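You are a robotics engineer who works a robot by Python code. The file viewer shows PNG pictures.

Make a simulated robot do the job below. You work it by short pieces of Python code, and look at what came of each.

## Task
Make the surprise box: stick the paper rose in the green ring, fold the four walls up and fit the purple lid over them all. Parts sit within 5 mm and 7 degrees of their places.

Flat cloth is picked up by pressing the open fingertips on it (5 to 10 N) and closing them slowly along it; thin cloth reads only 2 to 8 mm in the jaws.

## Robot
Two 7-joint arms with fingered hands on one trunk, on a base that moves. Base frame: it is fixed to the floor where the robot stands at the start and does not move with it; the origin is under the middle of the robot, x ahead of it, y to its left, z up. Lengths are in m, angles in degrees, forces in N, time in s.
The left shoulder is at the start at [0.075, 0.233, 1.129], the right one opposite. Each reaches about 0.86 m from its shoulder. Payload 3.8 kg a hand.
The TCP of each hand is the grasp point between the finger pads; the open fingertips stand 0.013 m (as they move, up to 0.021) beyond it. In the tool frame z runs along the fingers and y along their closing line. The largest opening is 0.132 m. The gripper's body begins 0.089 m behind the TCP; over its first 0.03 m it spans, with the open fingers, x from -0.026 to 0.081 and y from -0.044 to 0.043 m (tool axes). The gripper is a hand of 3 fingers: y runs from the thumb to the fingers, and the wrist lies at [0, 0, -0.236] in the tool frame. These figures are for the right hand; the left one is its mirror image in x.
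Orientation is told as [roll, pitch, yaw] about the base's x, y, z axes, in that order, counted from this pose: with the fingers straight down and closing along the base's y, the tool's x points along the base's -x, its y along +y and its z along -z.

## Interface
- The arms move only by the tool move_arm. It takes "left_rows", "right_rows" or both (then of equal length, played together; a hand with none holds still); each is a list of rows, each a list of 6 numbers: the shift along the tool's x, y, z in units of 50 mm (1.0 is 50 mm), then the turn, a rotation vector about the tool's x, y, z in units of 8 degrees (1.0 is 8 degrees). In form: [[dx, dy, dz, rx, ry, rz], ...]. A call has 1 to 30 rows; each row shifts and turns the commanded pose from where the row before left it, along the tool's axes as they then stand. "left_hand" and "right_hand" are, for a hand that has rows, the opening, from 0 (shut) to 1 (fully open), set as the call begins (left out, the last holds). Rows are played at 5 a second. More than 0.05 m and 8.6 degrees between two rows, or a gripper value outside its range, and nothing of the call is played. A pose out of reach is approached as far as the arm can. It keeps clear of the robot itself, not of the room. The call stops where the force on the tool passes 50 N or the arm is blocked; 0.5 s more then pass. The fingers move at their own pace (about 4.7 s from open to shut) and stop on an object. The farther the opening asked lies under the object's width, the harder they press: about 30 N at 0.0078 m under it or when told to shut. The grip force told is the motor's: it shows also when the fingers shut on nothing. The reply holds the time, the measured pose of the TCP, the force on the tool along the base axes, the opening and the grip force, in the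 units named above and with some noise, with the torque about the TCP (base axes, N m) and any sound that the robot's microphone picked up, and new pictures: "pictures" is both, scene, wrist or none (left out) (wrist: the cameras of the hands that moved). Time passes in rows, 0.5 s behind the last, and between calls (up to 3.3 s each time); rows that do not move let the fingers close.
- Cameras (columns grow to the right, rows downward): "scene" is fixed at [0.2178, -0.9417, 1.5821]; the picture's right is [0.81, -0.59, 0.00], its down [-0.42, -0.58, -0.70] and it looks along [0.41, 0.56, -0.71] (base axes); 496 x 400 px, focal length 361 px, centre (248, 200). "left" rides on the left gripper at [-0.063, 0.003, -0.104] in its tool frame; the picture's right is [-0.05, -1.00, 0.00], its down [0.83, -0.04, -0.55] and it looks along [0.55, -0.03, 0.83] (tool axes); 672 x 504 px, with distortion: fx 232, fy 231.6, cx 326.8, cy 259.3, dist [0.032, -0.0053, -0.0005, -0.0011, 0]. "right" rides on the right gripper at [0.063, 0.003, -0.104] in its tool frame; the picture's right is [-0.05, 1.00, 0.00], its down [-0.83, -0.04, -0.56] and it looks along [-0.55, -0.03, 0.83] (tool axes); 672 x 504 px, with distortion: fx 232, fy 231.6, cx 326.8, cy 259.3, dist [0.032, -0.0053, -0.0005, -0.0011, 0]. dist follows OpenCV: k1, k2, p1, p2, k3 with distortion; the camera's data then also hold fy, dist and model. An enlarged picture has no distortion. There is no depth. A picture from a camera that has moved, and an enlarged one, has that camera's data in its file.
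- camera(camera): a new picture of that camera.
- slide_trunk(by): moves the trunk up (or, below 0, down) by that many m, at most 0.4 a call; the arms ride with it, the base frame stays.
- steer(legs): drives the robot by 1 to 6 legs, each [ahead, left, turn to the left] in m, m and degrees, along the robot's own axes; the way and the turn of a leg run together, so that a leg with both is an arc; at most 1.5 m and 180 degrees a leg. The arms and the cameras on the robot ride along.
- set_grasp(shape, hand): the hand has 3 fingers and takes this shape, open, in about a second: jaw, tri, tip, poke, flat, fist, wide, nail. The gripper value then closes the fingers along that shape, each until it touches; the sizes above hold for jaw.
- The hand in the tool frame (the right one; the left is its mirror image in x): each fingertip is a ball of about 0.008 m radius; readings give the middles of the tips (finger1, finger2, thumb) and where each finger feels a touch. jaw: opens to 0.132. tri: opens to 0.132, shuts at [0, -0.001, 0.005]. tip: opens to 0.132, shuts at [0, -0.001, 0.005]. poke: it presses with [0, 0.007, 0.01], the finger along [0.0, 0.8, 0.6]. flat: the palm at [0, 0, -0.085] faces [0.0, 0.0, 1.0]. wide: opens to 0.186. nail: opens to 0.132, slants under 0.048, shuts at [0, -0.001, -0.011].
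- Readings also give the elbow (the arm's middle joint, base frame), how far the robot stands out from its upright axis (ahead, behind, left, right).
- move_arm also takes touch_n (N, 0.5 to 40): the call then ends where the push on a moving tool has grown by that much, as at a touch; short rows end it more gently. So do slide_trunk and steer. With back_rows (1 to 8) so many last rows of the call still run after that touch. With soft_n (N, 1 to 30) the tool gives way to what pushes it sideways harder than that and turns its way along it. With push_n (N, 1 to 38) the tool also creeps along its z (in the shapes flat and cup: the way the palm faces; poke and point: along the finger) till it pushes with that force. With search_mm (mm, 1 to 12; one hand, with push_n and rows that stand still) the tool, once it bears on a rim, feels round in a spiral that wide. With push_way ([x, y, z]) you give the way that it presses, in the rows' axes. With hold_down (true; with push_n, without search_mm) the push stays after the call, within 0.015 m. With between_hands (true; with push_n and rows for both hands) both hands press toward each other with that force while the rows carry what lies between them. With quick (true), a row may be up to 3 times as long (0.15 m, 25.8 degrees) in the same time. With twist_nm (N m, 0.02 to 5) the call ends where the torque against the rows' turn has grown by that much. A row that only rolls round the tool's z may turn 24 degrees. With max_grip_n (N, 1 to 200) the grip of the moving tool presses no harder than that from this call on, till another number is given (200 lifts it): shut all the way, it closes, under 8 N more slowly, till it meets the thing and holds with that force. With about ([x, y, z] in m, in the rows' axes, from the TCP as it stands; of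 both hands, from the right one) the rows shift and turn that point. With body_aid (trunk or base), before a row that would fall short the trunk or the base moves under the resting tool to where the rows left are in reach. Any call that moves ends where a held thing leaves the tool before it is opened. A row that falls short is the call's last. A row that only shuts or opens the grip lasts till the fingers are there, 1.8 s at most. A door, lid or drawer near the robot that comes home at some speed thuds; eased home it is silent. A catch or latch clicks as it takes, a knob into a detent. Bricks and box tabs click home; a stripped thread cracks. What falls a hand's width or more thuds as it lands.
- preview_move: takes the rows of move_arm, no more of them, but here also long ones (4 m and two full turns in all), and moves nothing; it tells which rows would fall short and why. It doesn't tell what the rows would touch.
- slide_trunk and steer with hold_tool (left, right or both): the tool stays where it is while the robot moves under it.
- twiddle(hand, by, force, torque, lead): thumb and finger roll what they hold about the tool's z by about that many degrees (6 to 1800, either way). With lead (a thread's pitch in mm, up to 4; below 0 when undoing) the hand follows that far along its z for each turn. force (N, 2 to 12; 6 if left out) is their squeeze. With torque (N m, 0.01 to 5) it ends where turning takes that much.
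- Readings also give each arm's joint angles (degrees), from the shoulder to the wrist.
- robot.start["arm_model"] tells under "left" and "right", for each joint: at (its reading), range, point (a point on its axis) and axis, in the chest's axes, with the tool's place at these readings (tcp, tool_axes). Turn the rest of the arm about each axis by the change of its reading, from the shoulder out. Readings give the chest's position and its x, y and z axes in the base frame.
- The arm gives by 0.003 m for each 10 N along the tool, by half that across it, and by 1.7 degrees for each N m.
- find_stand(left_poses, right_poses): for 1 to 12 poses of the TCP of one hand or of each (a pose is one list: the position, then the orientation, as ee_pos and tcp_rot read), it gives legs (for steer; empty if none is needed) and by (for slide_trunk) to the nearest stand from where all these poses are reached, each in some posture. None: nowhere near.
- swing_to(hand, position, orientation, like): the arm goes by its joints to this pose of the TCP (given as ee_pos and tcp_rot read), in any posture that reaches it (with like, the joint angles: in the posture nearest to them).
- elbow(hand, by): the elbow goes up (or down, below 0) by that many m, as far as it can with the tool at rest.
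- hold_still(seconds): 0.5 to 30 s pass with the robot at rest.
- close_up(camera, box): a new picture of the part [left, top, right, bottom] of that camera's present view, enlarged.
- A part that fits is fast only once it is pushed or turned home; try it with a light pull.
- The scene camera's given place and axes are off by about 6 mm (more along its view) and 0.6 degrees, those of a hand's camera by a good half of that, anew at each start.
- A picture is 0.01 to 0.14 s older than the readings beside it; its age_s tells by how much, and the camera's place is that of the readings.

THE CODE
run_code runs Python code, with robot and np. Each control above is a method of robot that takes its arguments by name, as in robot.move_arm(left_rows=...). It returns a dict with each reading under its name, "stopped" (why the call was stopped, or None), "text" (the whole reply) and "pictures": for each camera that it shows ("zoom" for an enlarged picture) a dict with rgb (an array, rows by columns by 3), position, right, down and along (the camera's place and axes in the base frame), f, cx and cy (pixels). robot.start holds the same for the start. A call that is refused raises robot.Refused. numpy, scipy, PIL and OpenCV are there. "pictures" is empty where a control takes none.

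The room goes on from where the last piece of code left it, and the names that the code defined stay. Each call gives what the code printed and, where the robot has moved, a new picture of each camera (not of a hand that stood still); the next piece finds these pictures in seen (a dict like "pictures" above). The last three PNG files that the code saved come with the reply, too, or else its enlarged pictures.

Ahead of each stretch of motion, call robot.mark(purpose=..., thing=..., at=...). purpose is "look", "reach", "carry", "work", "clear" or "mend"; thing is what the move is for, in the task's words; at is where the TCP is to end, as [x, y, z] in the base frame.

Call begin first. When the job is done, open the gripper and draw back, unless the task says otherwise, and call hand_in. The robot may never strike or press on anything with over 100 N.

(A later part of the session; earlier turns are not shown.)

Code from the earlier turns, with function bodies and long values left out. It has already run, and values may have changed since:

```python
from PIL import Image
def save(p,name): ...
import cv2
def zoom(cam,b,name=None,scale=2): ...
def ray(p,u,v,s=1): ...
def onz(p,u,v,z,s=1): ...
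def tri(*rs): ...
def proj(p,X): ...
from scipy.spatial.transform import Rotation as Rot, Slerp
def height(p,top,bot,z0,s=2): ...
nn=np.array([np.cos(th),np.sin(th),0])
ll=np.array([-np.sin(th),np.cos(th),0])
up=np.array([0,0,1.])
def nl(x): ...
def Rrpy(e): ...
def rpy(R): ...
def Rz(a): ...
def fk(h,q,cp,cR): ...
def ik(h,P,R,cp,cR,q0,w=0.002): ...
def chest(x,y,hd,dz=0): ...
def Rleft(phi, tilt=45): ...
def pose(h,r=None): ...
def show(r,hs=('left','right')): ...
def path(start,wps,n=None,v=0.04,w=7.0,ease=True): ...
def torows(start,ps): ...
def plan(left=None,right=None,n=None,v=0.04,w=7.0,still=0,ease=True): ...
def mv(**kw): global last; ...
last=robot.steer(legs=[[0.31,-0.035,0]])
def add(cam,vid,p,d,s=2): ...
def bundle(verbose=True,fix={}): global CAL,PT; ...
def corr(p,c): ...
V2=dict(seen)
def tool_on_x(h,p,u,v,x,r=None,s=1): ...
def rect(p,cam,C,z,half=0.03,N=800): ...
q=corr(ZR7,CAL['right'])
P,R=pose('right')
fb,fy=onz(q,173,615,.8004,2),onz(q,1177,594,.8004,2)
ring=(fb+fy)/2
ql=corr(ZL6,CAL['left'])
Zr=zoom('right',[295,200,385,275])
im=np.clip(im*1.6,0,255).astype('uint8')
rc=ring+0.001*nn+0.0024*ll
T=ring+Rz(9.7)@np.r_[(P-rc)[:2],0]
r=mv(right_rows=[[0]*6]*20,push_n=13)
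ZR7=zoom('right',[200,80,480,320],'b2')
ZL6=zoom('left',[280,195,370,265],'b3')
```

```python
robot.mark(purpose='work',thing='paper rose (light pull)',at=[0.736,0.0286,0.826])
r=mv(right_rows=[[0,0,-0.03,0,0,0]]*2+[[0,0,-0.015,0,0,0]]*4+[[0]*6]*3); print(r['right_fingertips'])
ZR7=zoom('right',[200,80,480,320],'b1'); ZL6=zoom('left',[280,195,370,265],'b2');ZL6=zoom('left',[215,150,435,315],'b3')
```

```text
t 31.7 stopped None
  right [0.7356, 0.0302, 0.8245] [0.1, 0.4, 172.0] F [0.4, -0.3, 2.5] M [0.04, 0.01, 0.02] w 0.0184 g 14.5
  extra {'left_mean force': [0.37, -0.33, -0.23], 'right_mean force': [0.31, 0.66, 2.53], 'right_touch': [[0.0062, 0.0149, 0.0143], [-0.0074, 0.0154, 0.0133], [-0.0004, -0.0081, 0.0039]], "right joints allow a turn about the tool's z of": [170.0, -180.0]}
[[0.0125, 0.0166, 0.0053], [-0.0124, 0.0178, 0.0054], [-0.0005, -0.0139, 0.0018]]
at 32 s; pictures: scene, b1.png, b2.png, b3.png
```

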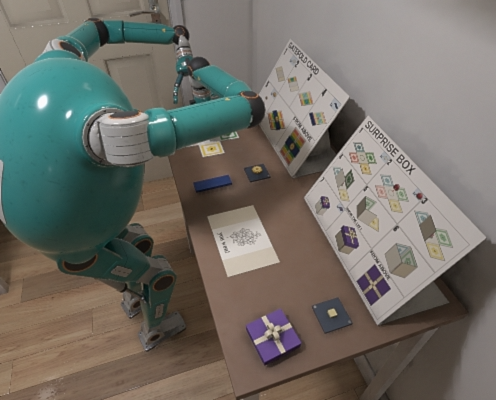

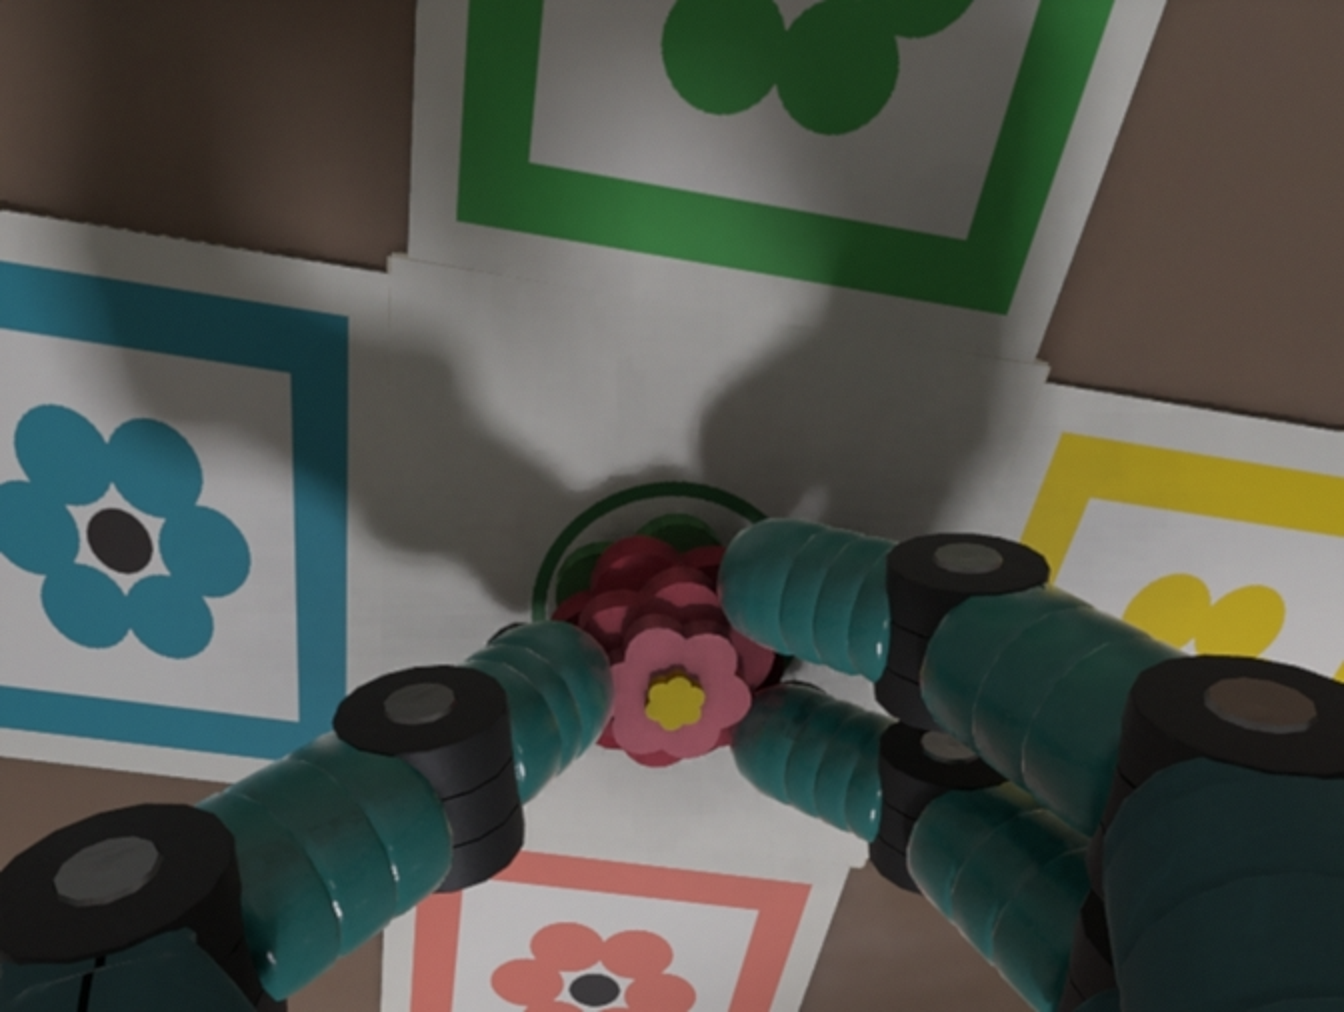

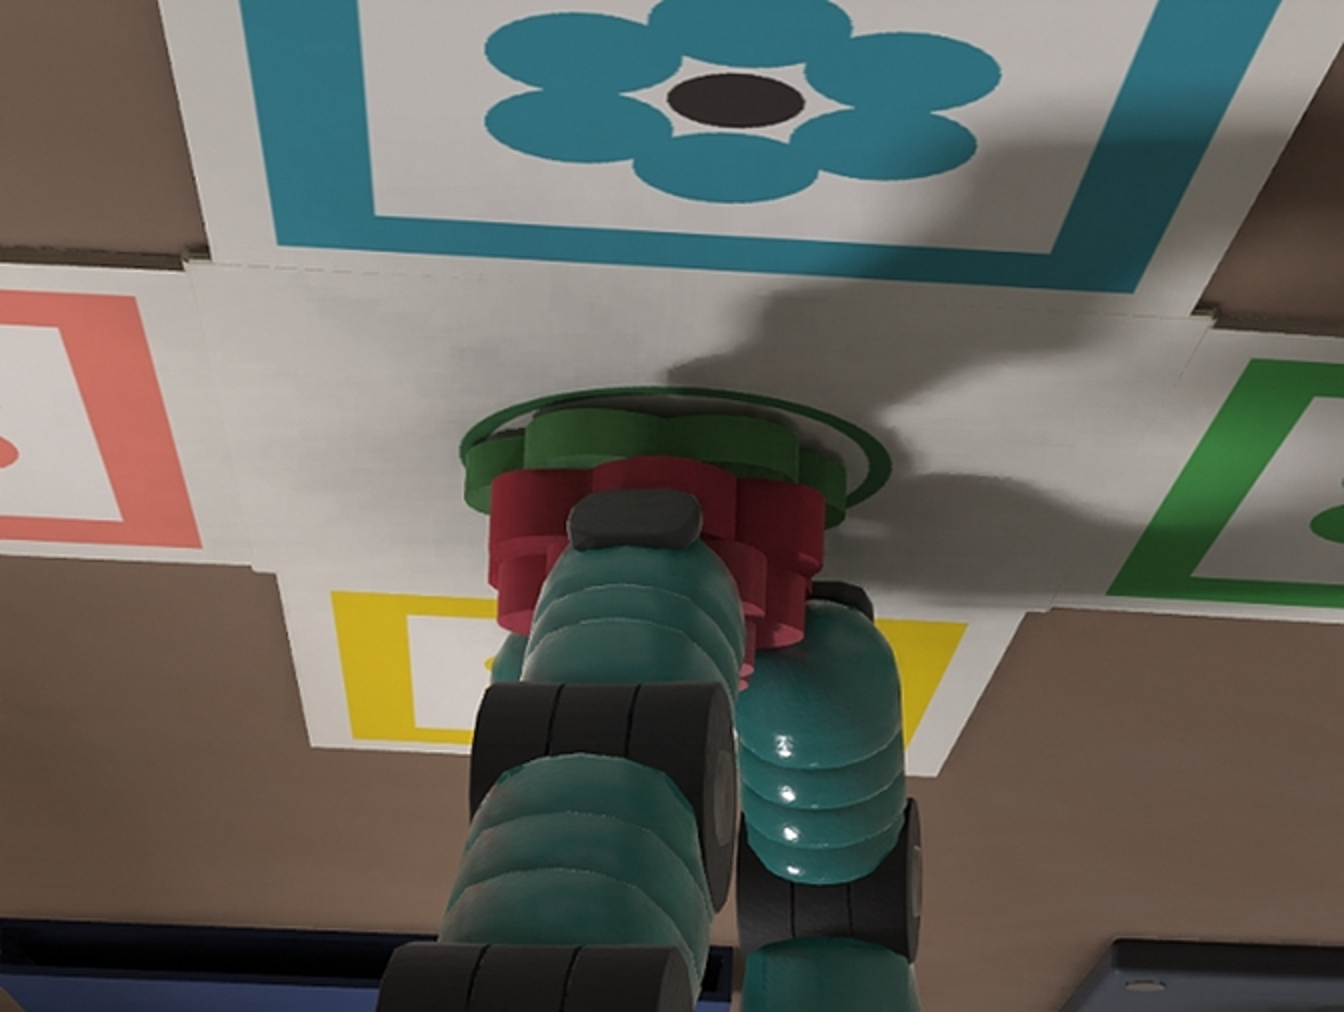

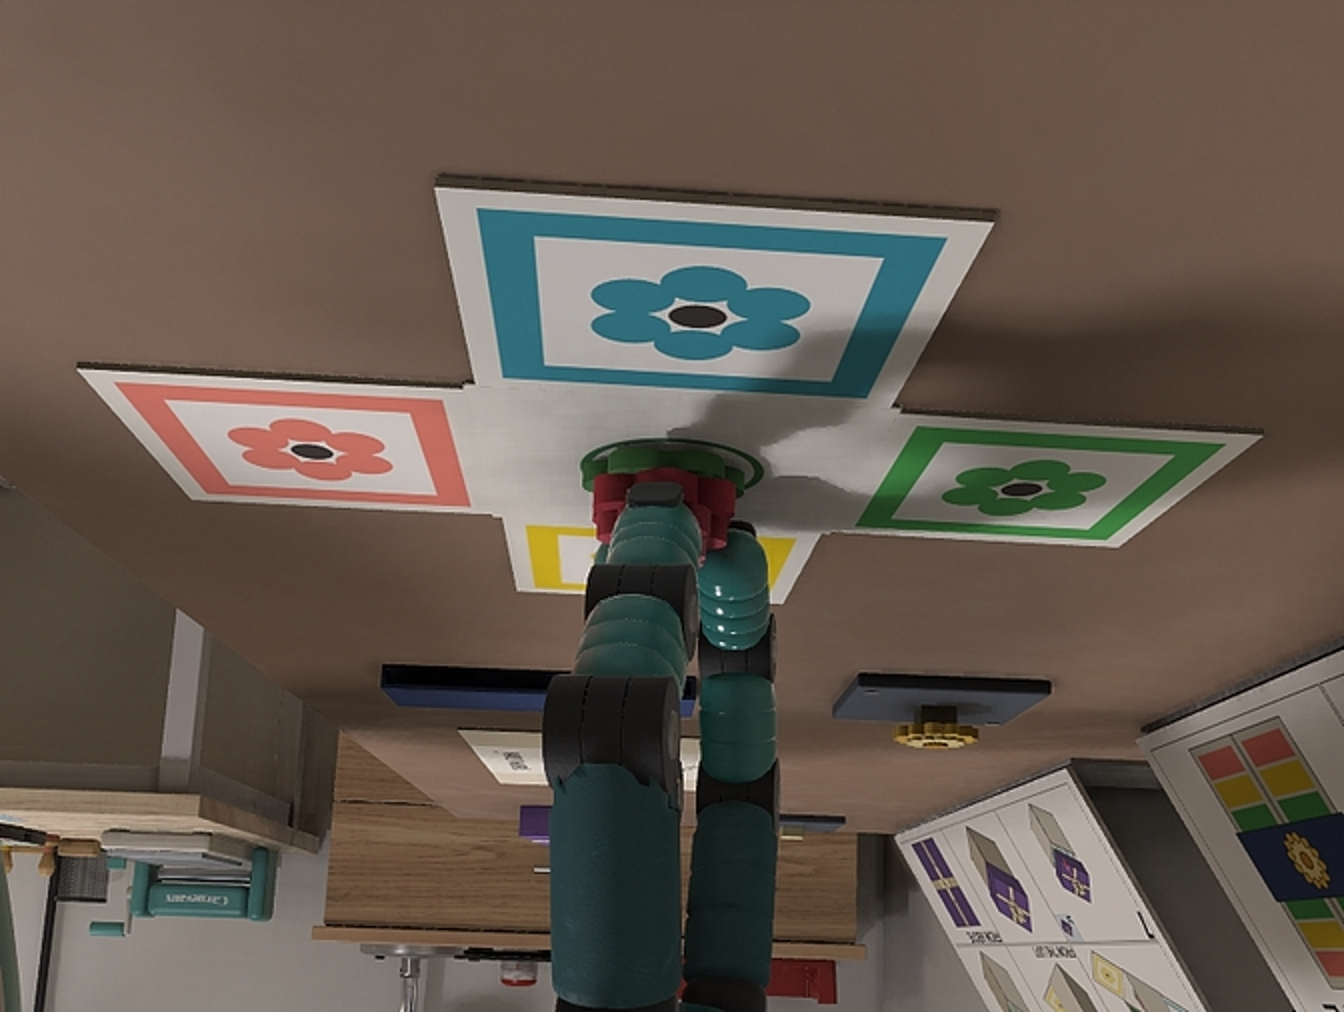

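```python
r=mv(right_rows=[[0,0,-0.016,0,0,0]]*5+[[0]*6]*3); print(r['right_fingertips'])
ZL6=zoom('left',[280,195,370,265],'b2');ZL6=zoom('left',[215,150,435,315],'b3')
```

```text
t 33.4 stopped None
  right [0.7346, 0.0279, 0.8263] [0.1, 0.4, 172.0] F [0.0, 1.1, -0.1] M [0.0, -0.01, 0.0] w 0.0183 g 14.5
  extra {'left_mean force': [-0.14, -0.24, 0.04], 'right_mean force': [0.03, -0.44, 0.04], 'right_touch': [[0.0069, 0.0151, 0.0141], [-0.0067, 0.0178, 0.014], [-0.0005, -0.0081, 0.0048]], "right joints allow a turn about the tool's z of": [170.0, -180.0]}
[[0.0125, 0.0166, 0.0053], [-0.0124, 0.0178, 0.0054], [-0.0005, -0.0139, 0.0018]]
at 33 s; pictures: scene, right, b2.png, b3.png
```

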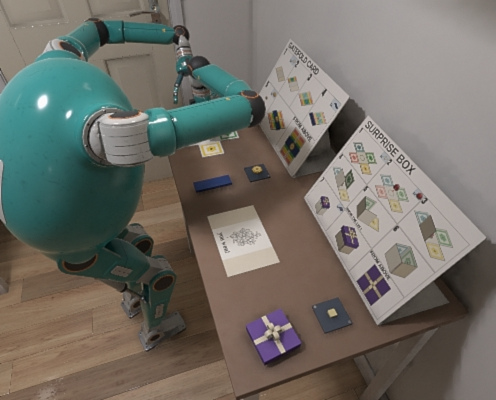

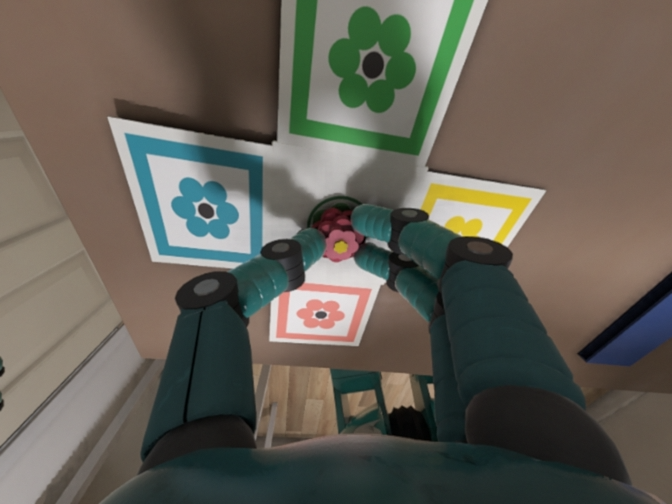

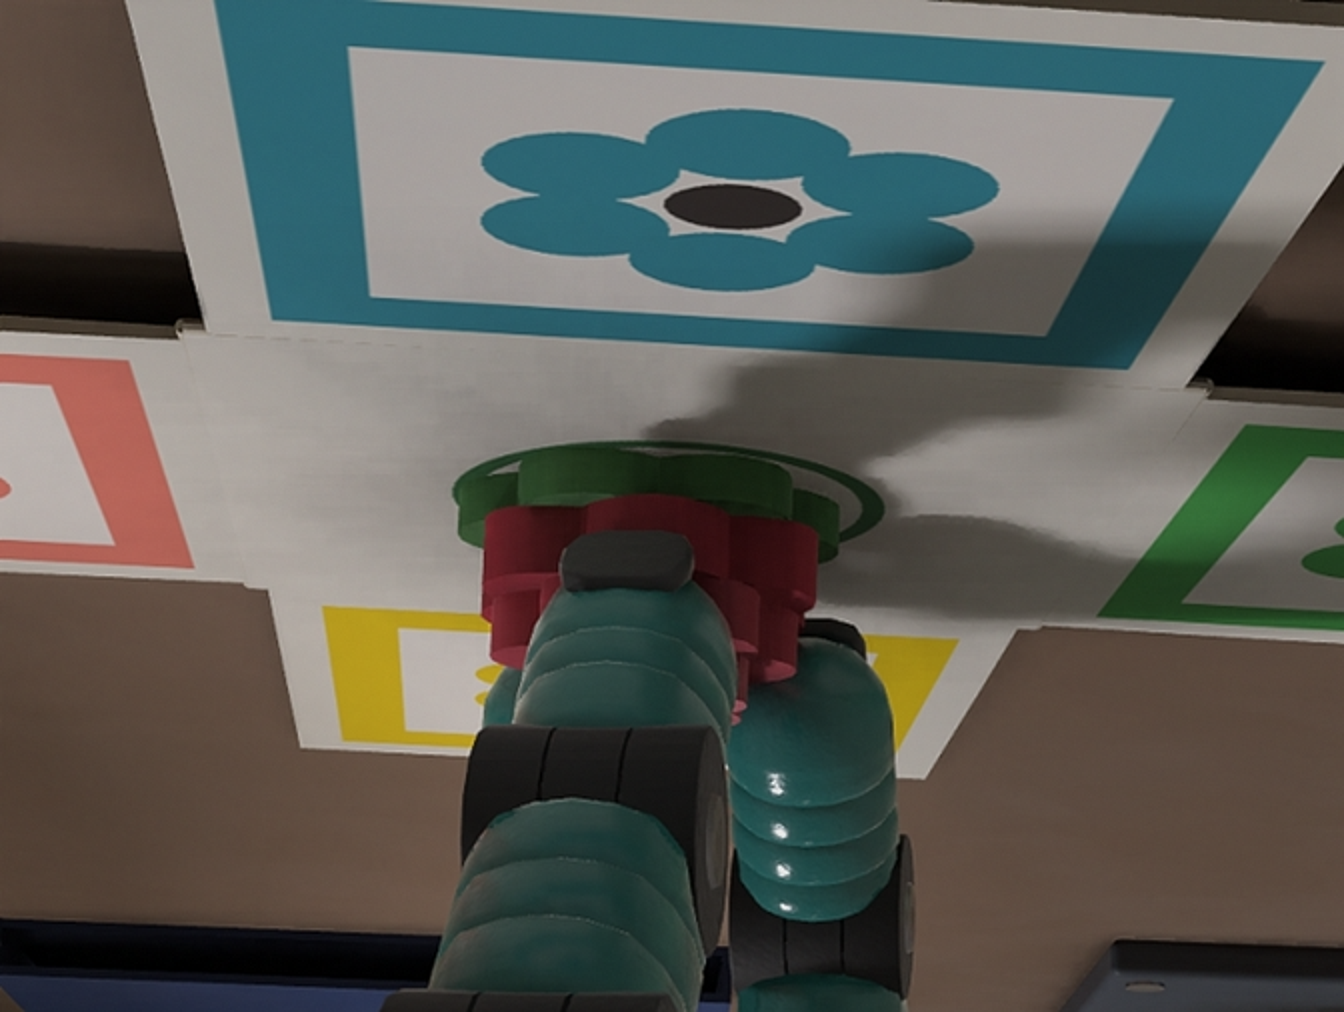

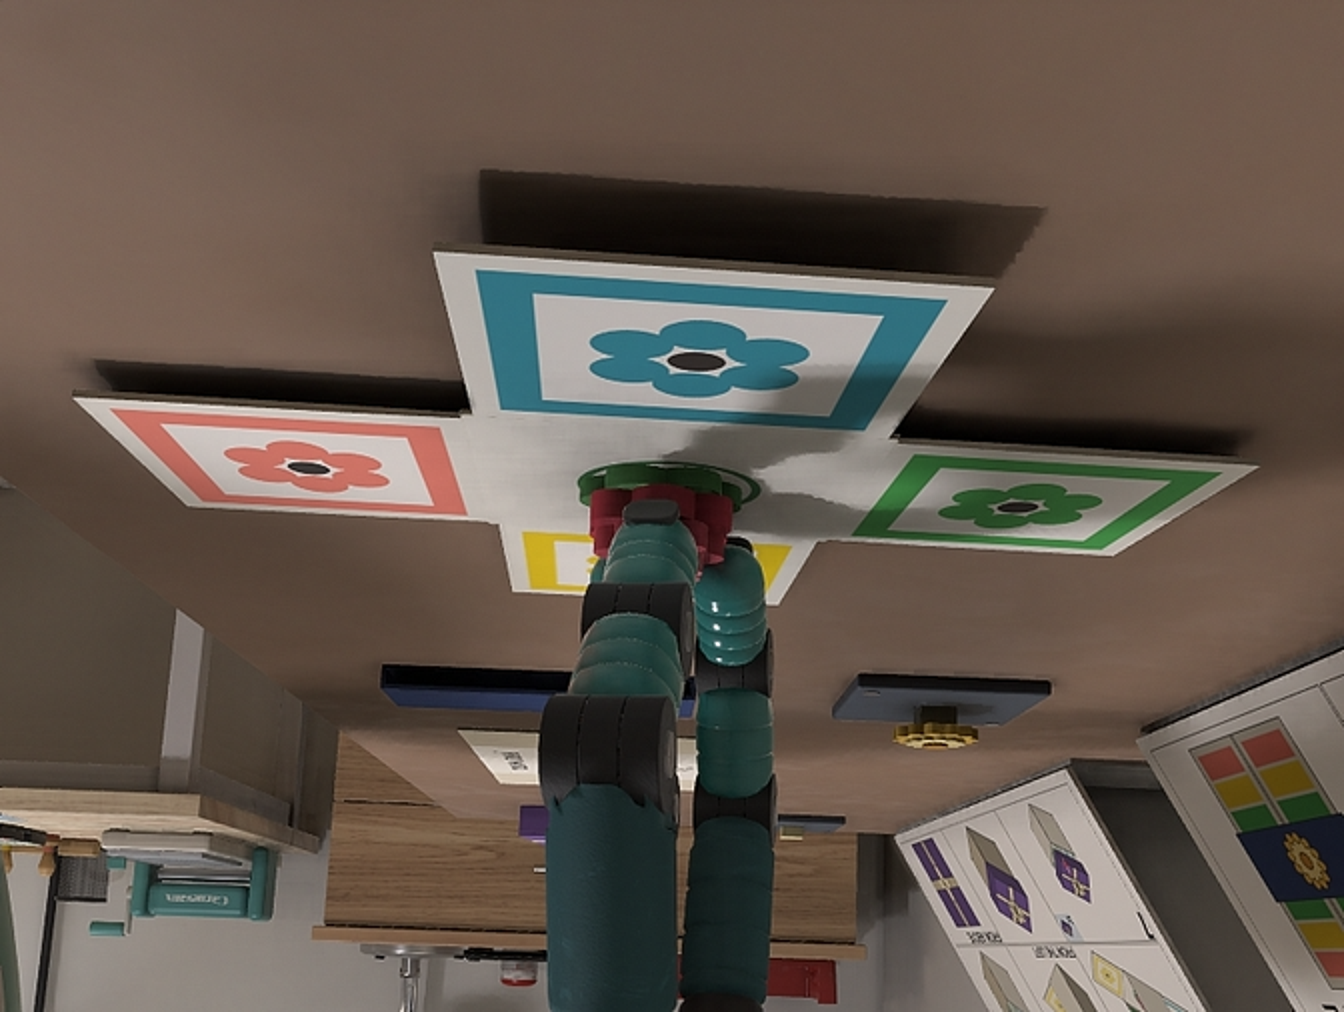

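```python
P,R=pose('right')
def Rax(a,deg): return Rot.from_rotvec(np.array(a)/np.linalg.norm(a)*np.radians(deg)).as_matrix()
T=P+[0,0,0.052]
robot.mark(purpose='work',thing='box walls (raise the card to get under them)',at=T.tolist())
r=mv(**plan(right=[(T,Rax(nn,-2.5)@R)],n=8)); print(r['right_fingertips'])
ZL8=zoom('left',[215,190,435,355],'b3'); ZR8=zoom('right',[90,0,570,360],'b2')
```

```text
t 35.5 stopped None
  right [0.7352, 0.028, 0.8798] [2.3, -0.3, 172.0] F [0.5, 0.1, 0.2] M [-0.02, -0.01, 0.02] w 0.0183 g 13.8
  extra {'right_touch': [[0.0071, 0.015, 0.014], [-0.0064, 0.0169, 0.0145], [-0.0002, -0.0073, 0.0051]], "right joints allow a turn about the tool's z of": [160.0, -180.0]}
[[0.0125, 0.0166, 0.0053], [-0.0124, 0.0178, 0.0054], [-0.0005, -0.0139, 0.0018]]
at 35 s; pictures: scene, right, b3.png, b2.png
```

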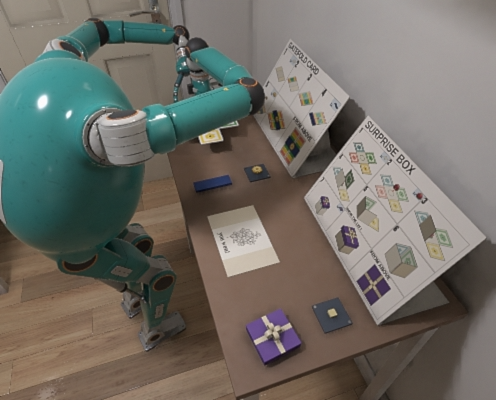

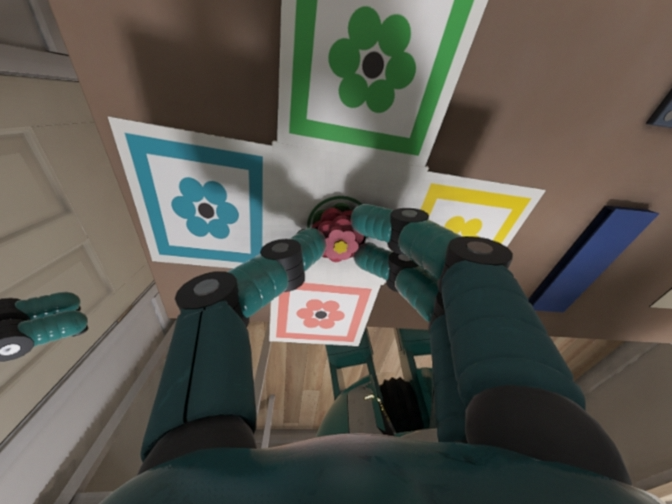

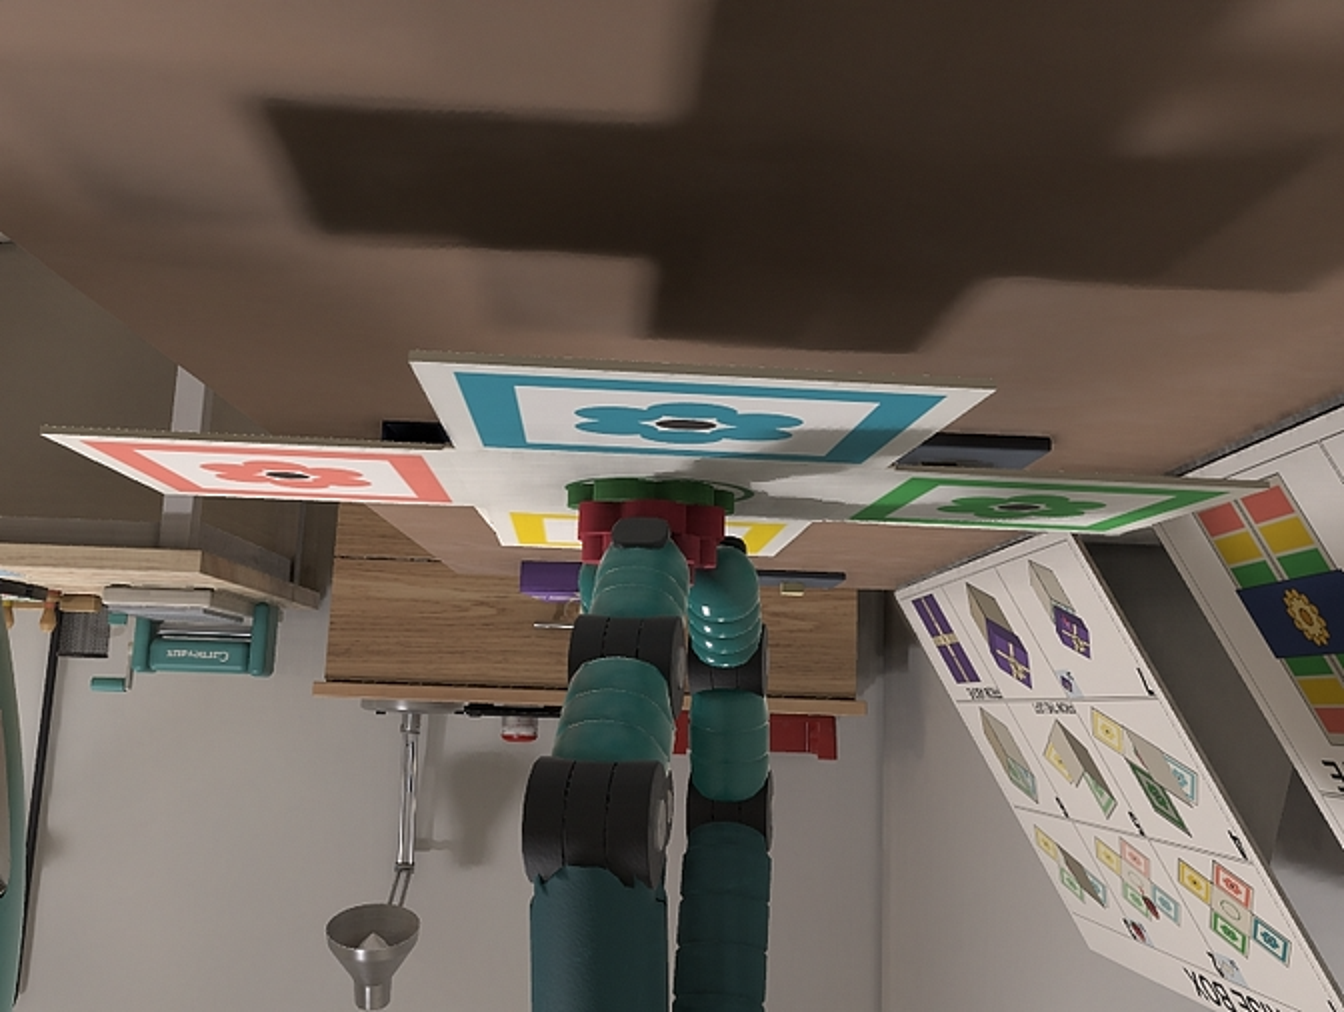

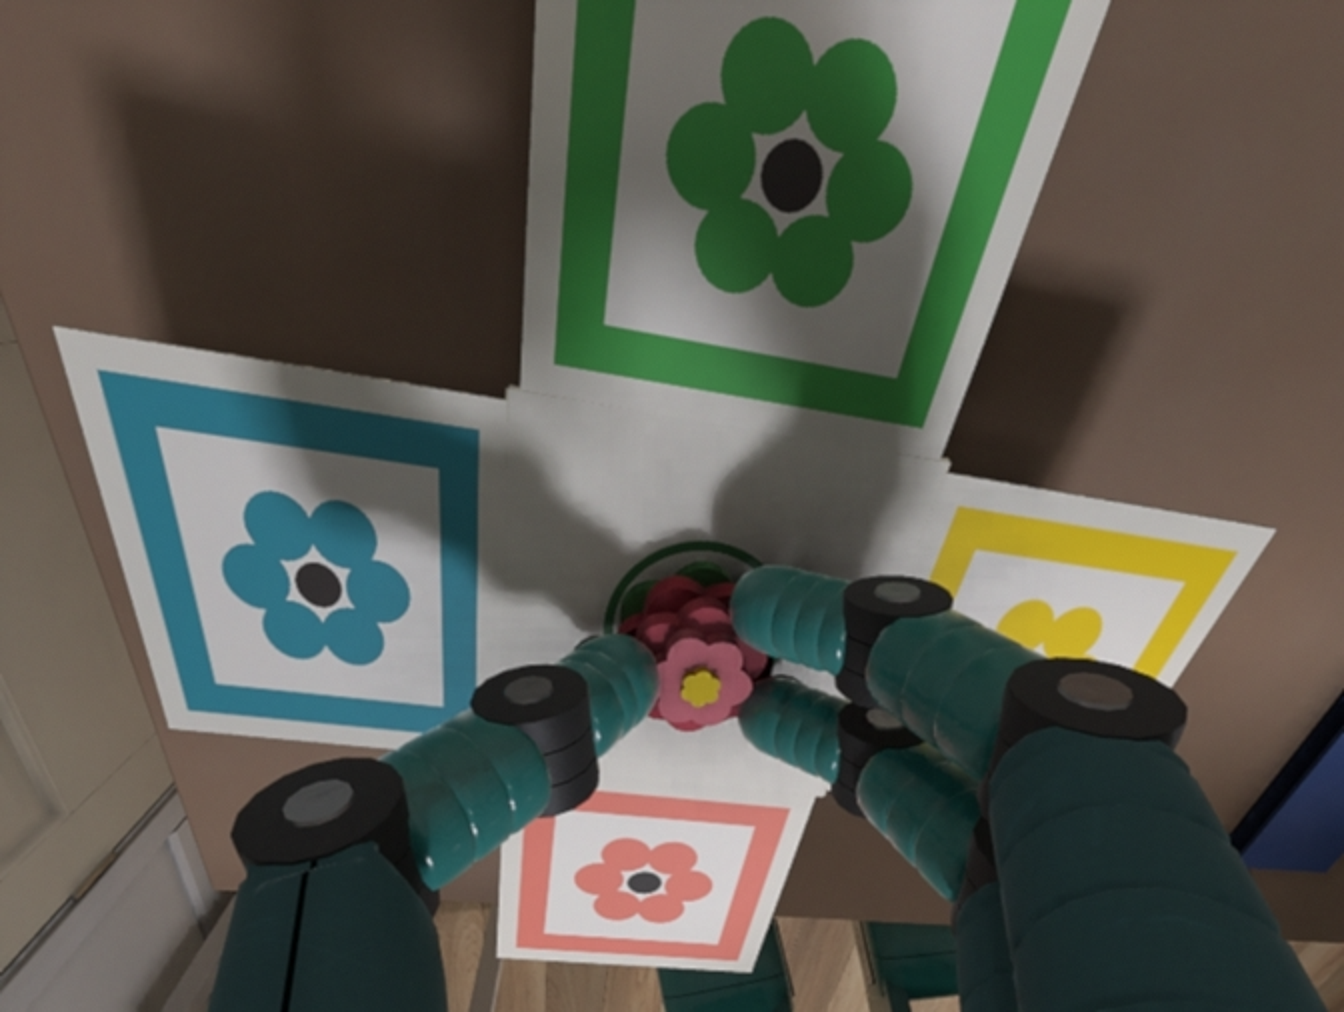

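```python
def T2(pl,ul,pr,ur,c1='left',c2='right',s=2): return tri(ray(corr(pl,CAL[c1]),*ul,s),ray(corr(pr,CAL[c2]),*ur,s))
Q={}
for k,(ul,ur) in dict(b1=((997,390),(53,326)),b2=((409,361),(168,727)),r1=((40,434),(498,957)),r2=((166,493),(752,972)),fb=((686,425),(319,585)),fr=((288,475),(645,883)),fg=((1020,507),(791,175)),y2=((775,557),(1276,530))).items():
    x,e=T2(ZL8,ul,ZR8,ur); Q[k]=x; print(k,nl(x),e)
C=(Q['fr']+Q['fg'])/2; psi=np.degrees(np.arctan2(*(Q['fg']-Q['fr'])[1::-1])); print(nl(C),psi,np.degrees(np.arctan2(*(Q['b1']-Q['b2'])[1::-1])))
print('R knuckles',tool_on_x('right',ZR8,317,803,0.011,s=2),tool_on_x('right',ZR8,1094,690,0.022,s=2))
def caps_open():
    out=[]
    for x,sg,pts in [(-0.012,1,[(0.03,-0.09),(0.058,-0.051),(0.07,-0.0196),(0.074,0.005)]),(0.012,1,[(0.03,-0.09),(0.058,-0.051),(0.07,-0.0196),(0.074,0.005)]),(0,-1,[(0.03,-0.09),(0.0565,-0.05),(0.068,-0.018),(0.075,0.004)])]:
        L=[]
        for i,rad in enumerate((0.0105,0.0095,0.0085)):
            for t in np.linspace(0,1,15):
                y,z=np.array(pts[i])*(1-t)+np.array(pts[i+1])*t; L.append([x,sg*y,z,rad])
        out.append(np.array(L))
    return out
def walldist(X,C,psi,k,ang=0):
    a=Rz(psi+90*k); e=a[:,0]; h=a[:,1]; u=e*np.cos(np.radians(ang))+up*np.sin(np.radians(ang)); nrm=np.cross(u,h)
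    D=X-(C+0.04*e); return np.sqrt((D@u-np.clip(D@u,0,0.07))**2+(D@h-np.clip(D@h,-.038,.038))**2+(D@nrm)**2)
e1,e2=Rz(psi)[:,0],Rz(psi)[:,1]
for tilt,roll,h,e,off in [(45,4.6,0.031,0,-0.004),(45,-4.6,0.031,0,-0.004),(42,4.6,0.031,0,-0.005),(42,4.6,0.031,0.003,-0.005),(42,3,0.030,0.002,-0.005)]:
    R=Rleft(psi-90,tilt)@Rz(roll); P=np.r_[C[:2],0.7993+h]+(0.038-e)*e2+off*e1
    print(tilt,roll,h,e,off)
    for nm,c in zip(('low','upp','thumb'),caps_open()):
        X=P+c[:,:3]@R.T; print('  ',nm,'g,b,r',[round(float((walldist(X,C-[0,0,.001],psi,k)-c[:,3]).min()),4) for k in range(3)],'table',round((X[:,2]-c[:,3]).min()-0.7993,4),'tip',((X[-1]-C)@Rz(psi)))
```

```text
b1 [0.7341 0.3572 0.857 ] [0.0003, 0.0003]
b2 [0.6585 0.3607 0.8574] [0.0002, 0.0002]
r1 [0.5838 0.2914 0.8565] [0.0005, 0.0005]
r2 [0.5803 0.2154 0.8555] [0.0006, 0.0006]
fb [0.6945 0.3238 0.8566] [0.0001, 0.0001]
fr [0.6166 0.2519 0.8558] [0.0005, 0.0005]
fg [0.7662 0.2453 0.8552] [0.0003, 0.0003]
y2 [0.7246 0.1372 0.8557] [0.0003, 0.0003]
[0.6914 0.2486 0.8555] -20.318222457702174 -20.46991870131655
R knuckles [ 0.011  -0.0465 -0.0414] [ 0.022   0.0417 -0.0417]
45 4.6 0.031 0 -0.004
   low g,b,r [0.0962, 0.0061, 0.0253] table 0.0063 tip [-0.0768  0.0471 -0.0414]
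   upp g,b,r [0.0931, 0.0192, 0.0015] table 0.0232 tip [-0.0787  0.0302 -0.0245]
   thumb g,b,r [0.0022, 0.0098, 0.0856] table 0.0239 tip [ 0.0708  0.0309 -0.0238]
45 -4.6 0.031 0 -0.004
   low g,b,r [0.096, 0.0113, 0.0141] table 0.0147 tip [-0.0787  0.0387 -0.033 ]
   upp g,b,r [0.0913, 0.0219, -0.0081] table 0.0316 tip [-0.0768  0.0218 -0.0161]
   thumb g,b,r [0.0131, 0.0055, 0.0869] table 0.0154 tip [ 0.0708  0.0394 -0.0323]
42 4.6 0.031 0 -0.005
   low g,b,r [0.0978, 0.0046, 0.0262] table 0.0059 tip [-0.0778  0.0463 -0.0418]
   upp g,b,r [0.0946, 0.0186, 0.0026] table 0.0236 tip [-0.0797  0.0303 -0.0241]
   thumb g,b,r [0.0032, 0.0078, 0.0854] table 0.0243 tip [ 0.0698  0.031  -0.0234]
42 4.6 0.031 0.003 -0.005
   low g,b,r [0.0959, 0.0046, 0.0241] table 0.0059 tip [-0.0778  0.0433 -0.0418]
   upp g,b,r [0.0931, 0.0186, 0.0002] table 0.0236 tip [-0.0797  0.0273 -0.0241]
   thumb g,b,r [0.001, 0.0078, 0.0839] table 0.0243 tip [ 0.0698  0.028  -0.0234]
42 3 0.03 0.002 -0.005
   low g,b,r [0.0964, 0.0048, 0.0236] table 0.0064 tip [-0.0783  0.0429 -0.0413]
   upp g,b,r [0.0929, 0.0185, -0.0003] table 0.0242 tip [-0.0795  0.0269 -0.0235]
   thumb g,b,r [0.0043, 0.0064, 0.0844] table 0.0217 tip [ 0.0699  0.0304 -0.026 ]
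at 35 s; pictures: none, as the robot has not moved
```

```python
psi=-20.4; e1,e2=Rz(psi)[:,0],Rz(psi)[:,1]; C1n=C.copy()
RLf=Rleft(psi-90,42)@Rz(4.6); PL_in=np.r_[C[:2],0.7993+0.031]+0.038*e2-0.004*e1
kw=plan(left=[(PL_in+0.05*e2+[0,0,0.001],RLf),(PL_in,RLf)],n=9)
pv=robot.preview_move(**kw); print(pv['text'])
if 'every row' in pv['text']:
    robot.mark(purpose='reach',thing='red and green walls',at=PL_in.tolist())
    r=mv(**kw); print(PL_in)
    ZR9=robot.camera(camera='right')['pictures']['right']; save(ZR9,'b1.png')
    ZL9=zoom('left',[100,110,560,455],'b3')
```

```text
every row is in reach
left fingertips at the last pose, as now bent (base frame): [[0.68, 0.096, 0.814], [0.672, 0.082, 0.832], [0.813, 0.03, 0.833]]
t 37.8 stopped None
  left [0.7441, 0.0622, 0.8307] [-5.0, 47.5, 62.7] F [-0.2, 0.5, 0.7] M [-0.01, -0.02, -0.05] w 0.1322 g 0.1
  extra {'right_touch': [[0.0068, 0.0152, 0.0148], [-0.0067, 0.0175, 0.0144], [-0.0001, -0.0082, 0.0057]], "left joints allow a turn about the tool's z of": [190.0, -220.0]}
[0.7438 0.0624 0.8303]
at 38 s; pictures: scene, left, b1.png, b3.png
```

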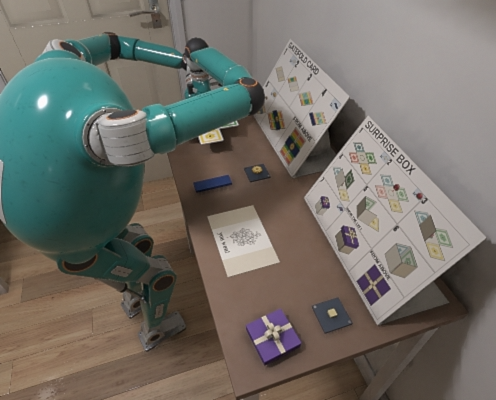

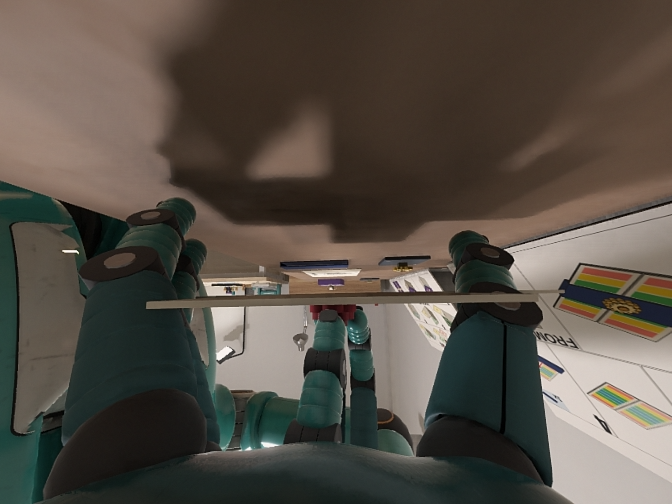

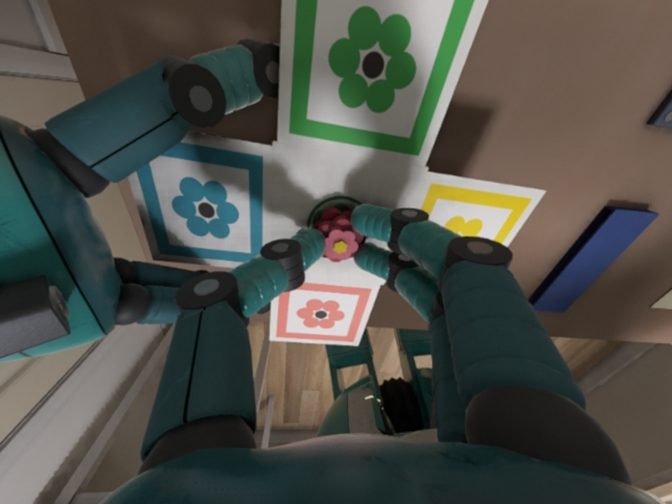

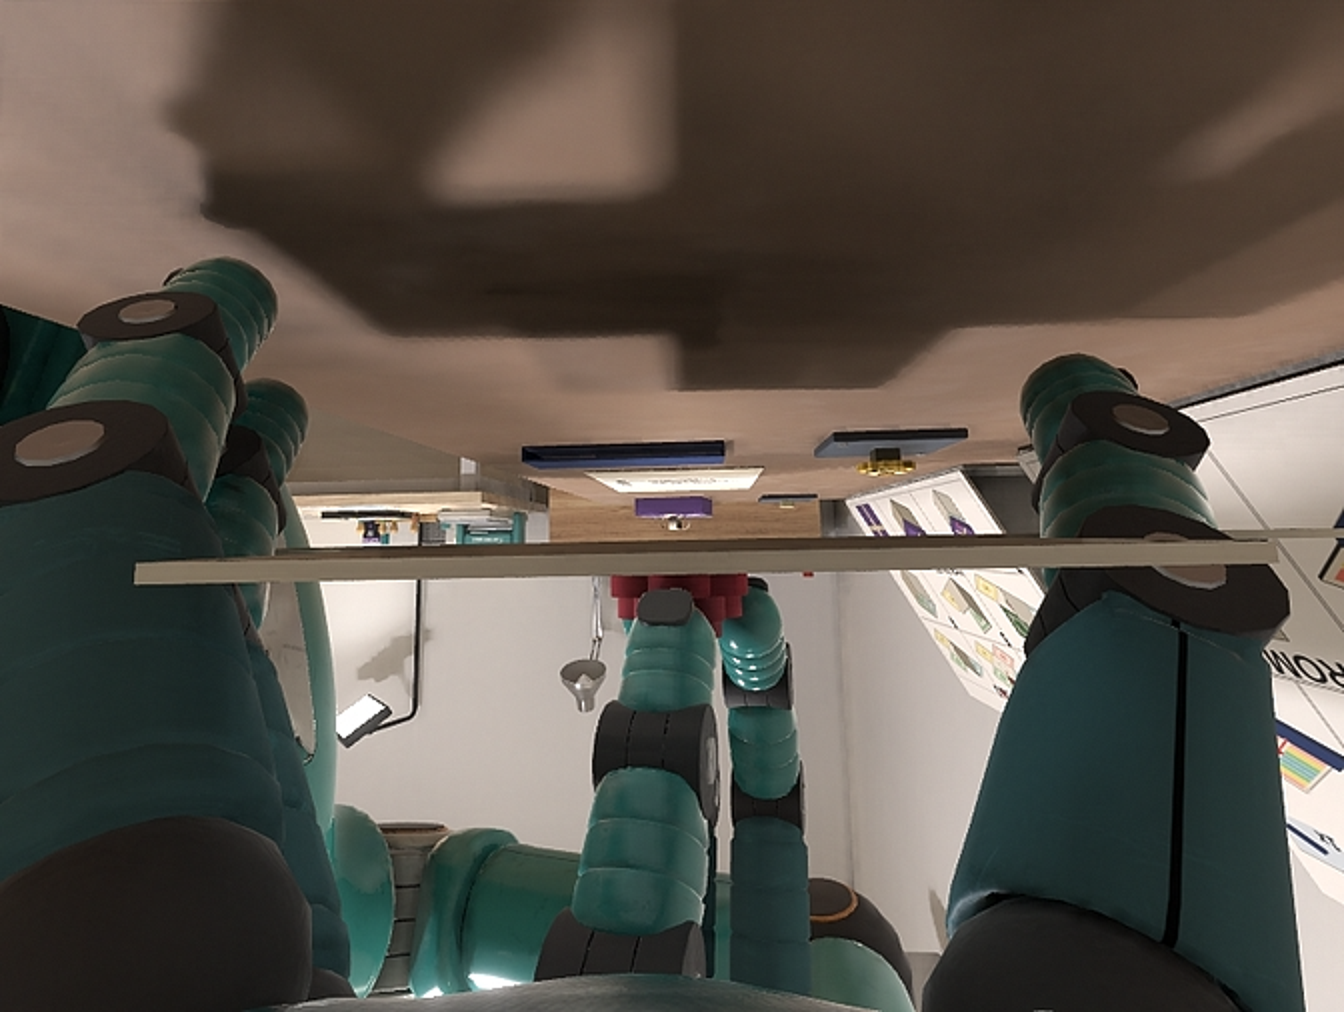

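```python
PR_up,RR_up=pose('right')
T=PR_up-[0,0,0.0553]
pv=robot.preview_move(**plan(right=[(T,RR_up)],left=[(PL_in+[0,0,0.014]+0.004*e1-0.01*e2,RLf)],n=8)); print(pv['text'])
if 'every row' in pv['text']:
    robot.mark(purpose='work',thing='red and green walls (fold up)',at=T.tolist())
    r=mv(**plan(right=[(PR_up-[0,0,0.024],RR_up)],n=6))
    ZL9=robot.camera(camera='left')['pictures']['left']; save(ZL9,'b1.png')
```

```text
every row is in reach
left fingertips at the last pose, as now bent (base frame): [[0.68, 0.086, 0.828], [0.672, 0.071, 0.846], [0.813, 0.02, 0.846]]
right fingertips at the last pose, as now bent (base frame): [[0.745, 0.011, 0.819], [0.721, 0.012, 0.818], [0.737, 0.042, 0.82]]
t 39.3 stopped None
  right [0.7348, 0.0287, 0.8539] [2.3, -0.2, 172.0] F [-0.2, 0.1, -0.2] M [0.01, -0.01, 0.01] w 0.0182 g 13.6
  extra {'right_touch': [[0.0071, 0.0152, 0.0141], [-0.0072, 0.0158, 0.0137], [-0.0007, -0.0081, 0.0043]], "right joints allow a turn about the tool's z of": [170.0, -180.0]}
at 39 s; pictures: scene, right, b1.png
```

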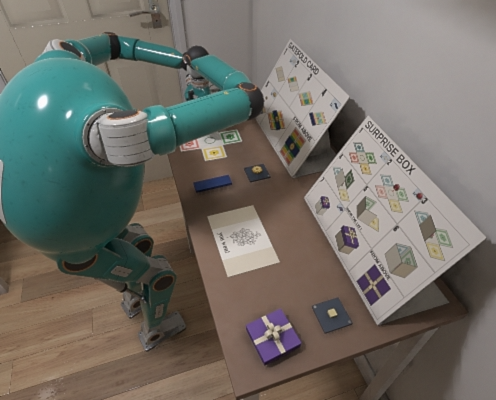

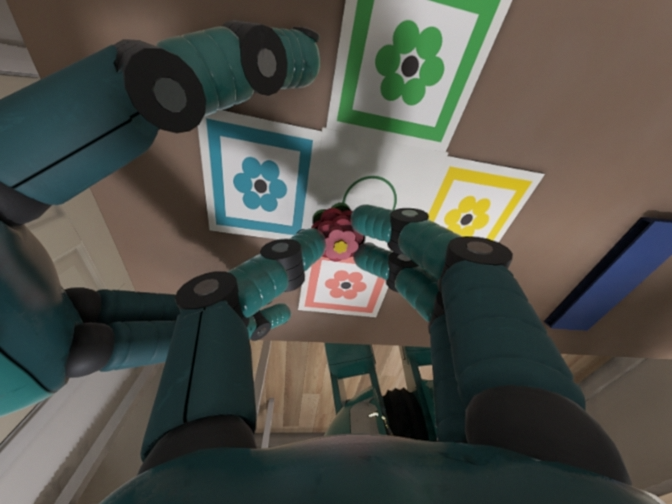

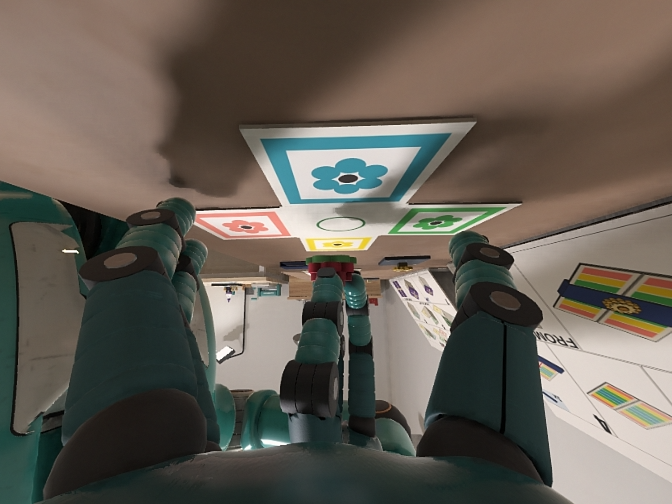

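```python
ZL10=zoom('left',[180,100,540,370],'b3'); ZR10=zoom('right',[170,0,570,330],'b2')
q=corr(V2['left'],CAL['left'])
im=V2['left']['rgb']; Image.fromarray(im[60:200]).resize((1344,280),Image.BICUBIC).save('b1.png')
for u in (90,200,300,400,500,600):
    col=im[100:175,u-2:u+3].astype(float).mean((1,2)); g=np.diff(col); i=np.argmax(g[15:])+15; print(u,100+i+.5,nl(onz(q,u,100+i+.5,0.799)))
```

```text
90 125.5 [0.5479 0.4102 0.799 ]
200 133.5 [0.611  0.4097 0.799 ]
300 140.5 [0.6716 0.4088 0.799 ]
400 144.5 [0.7341 0.4094 0.799 ]
500 148.5 [0.7966 0.4091 0.799 ]
600 151.5 [0.8579 0.4092 0.799 ]
at 39 s; pictures: b3.png, b2.png, b1.png
```

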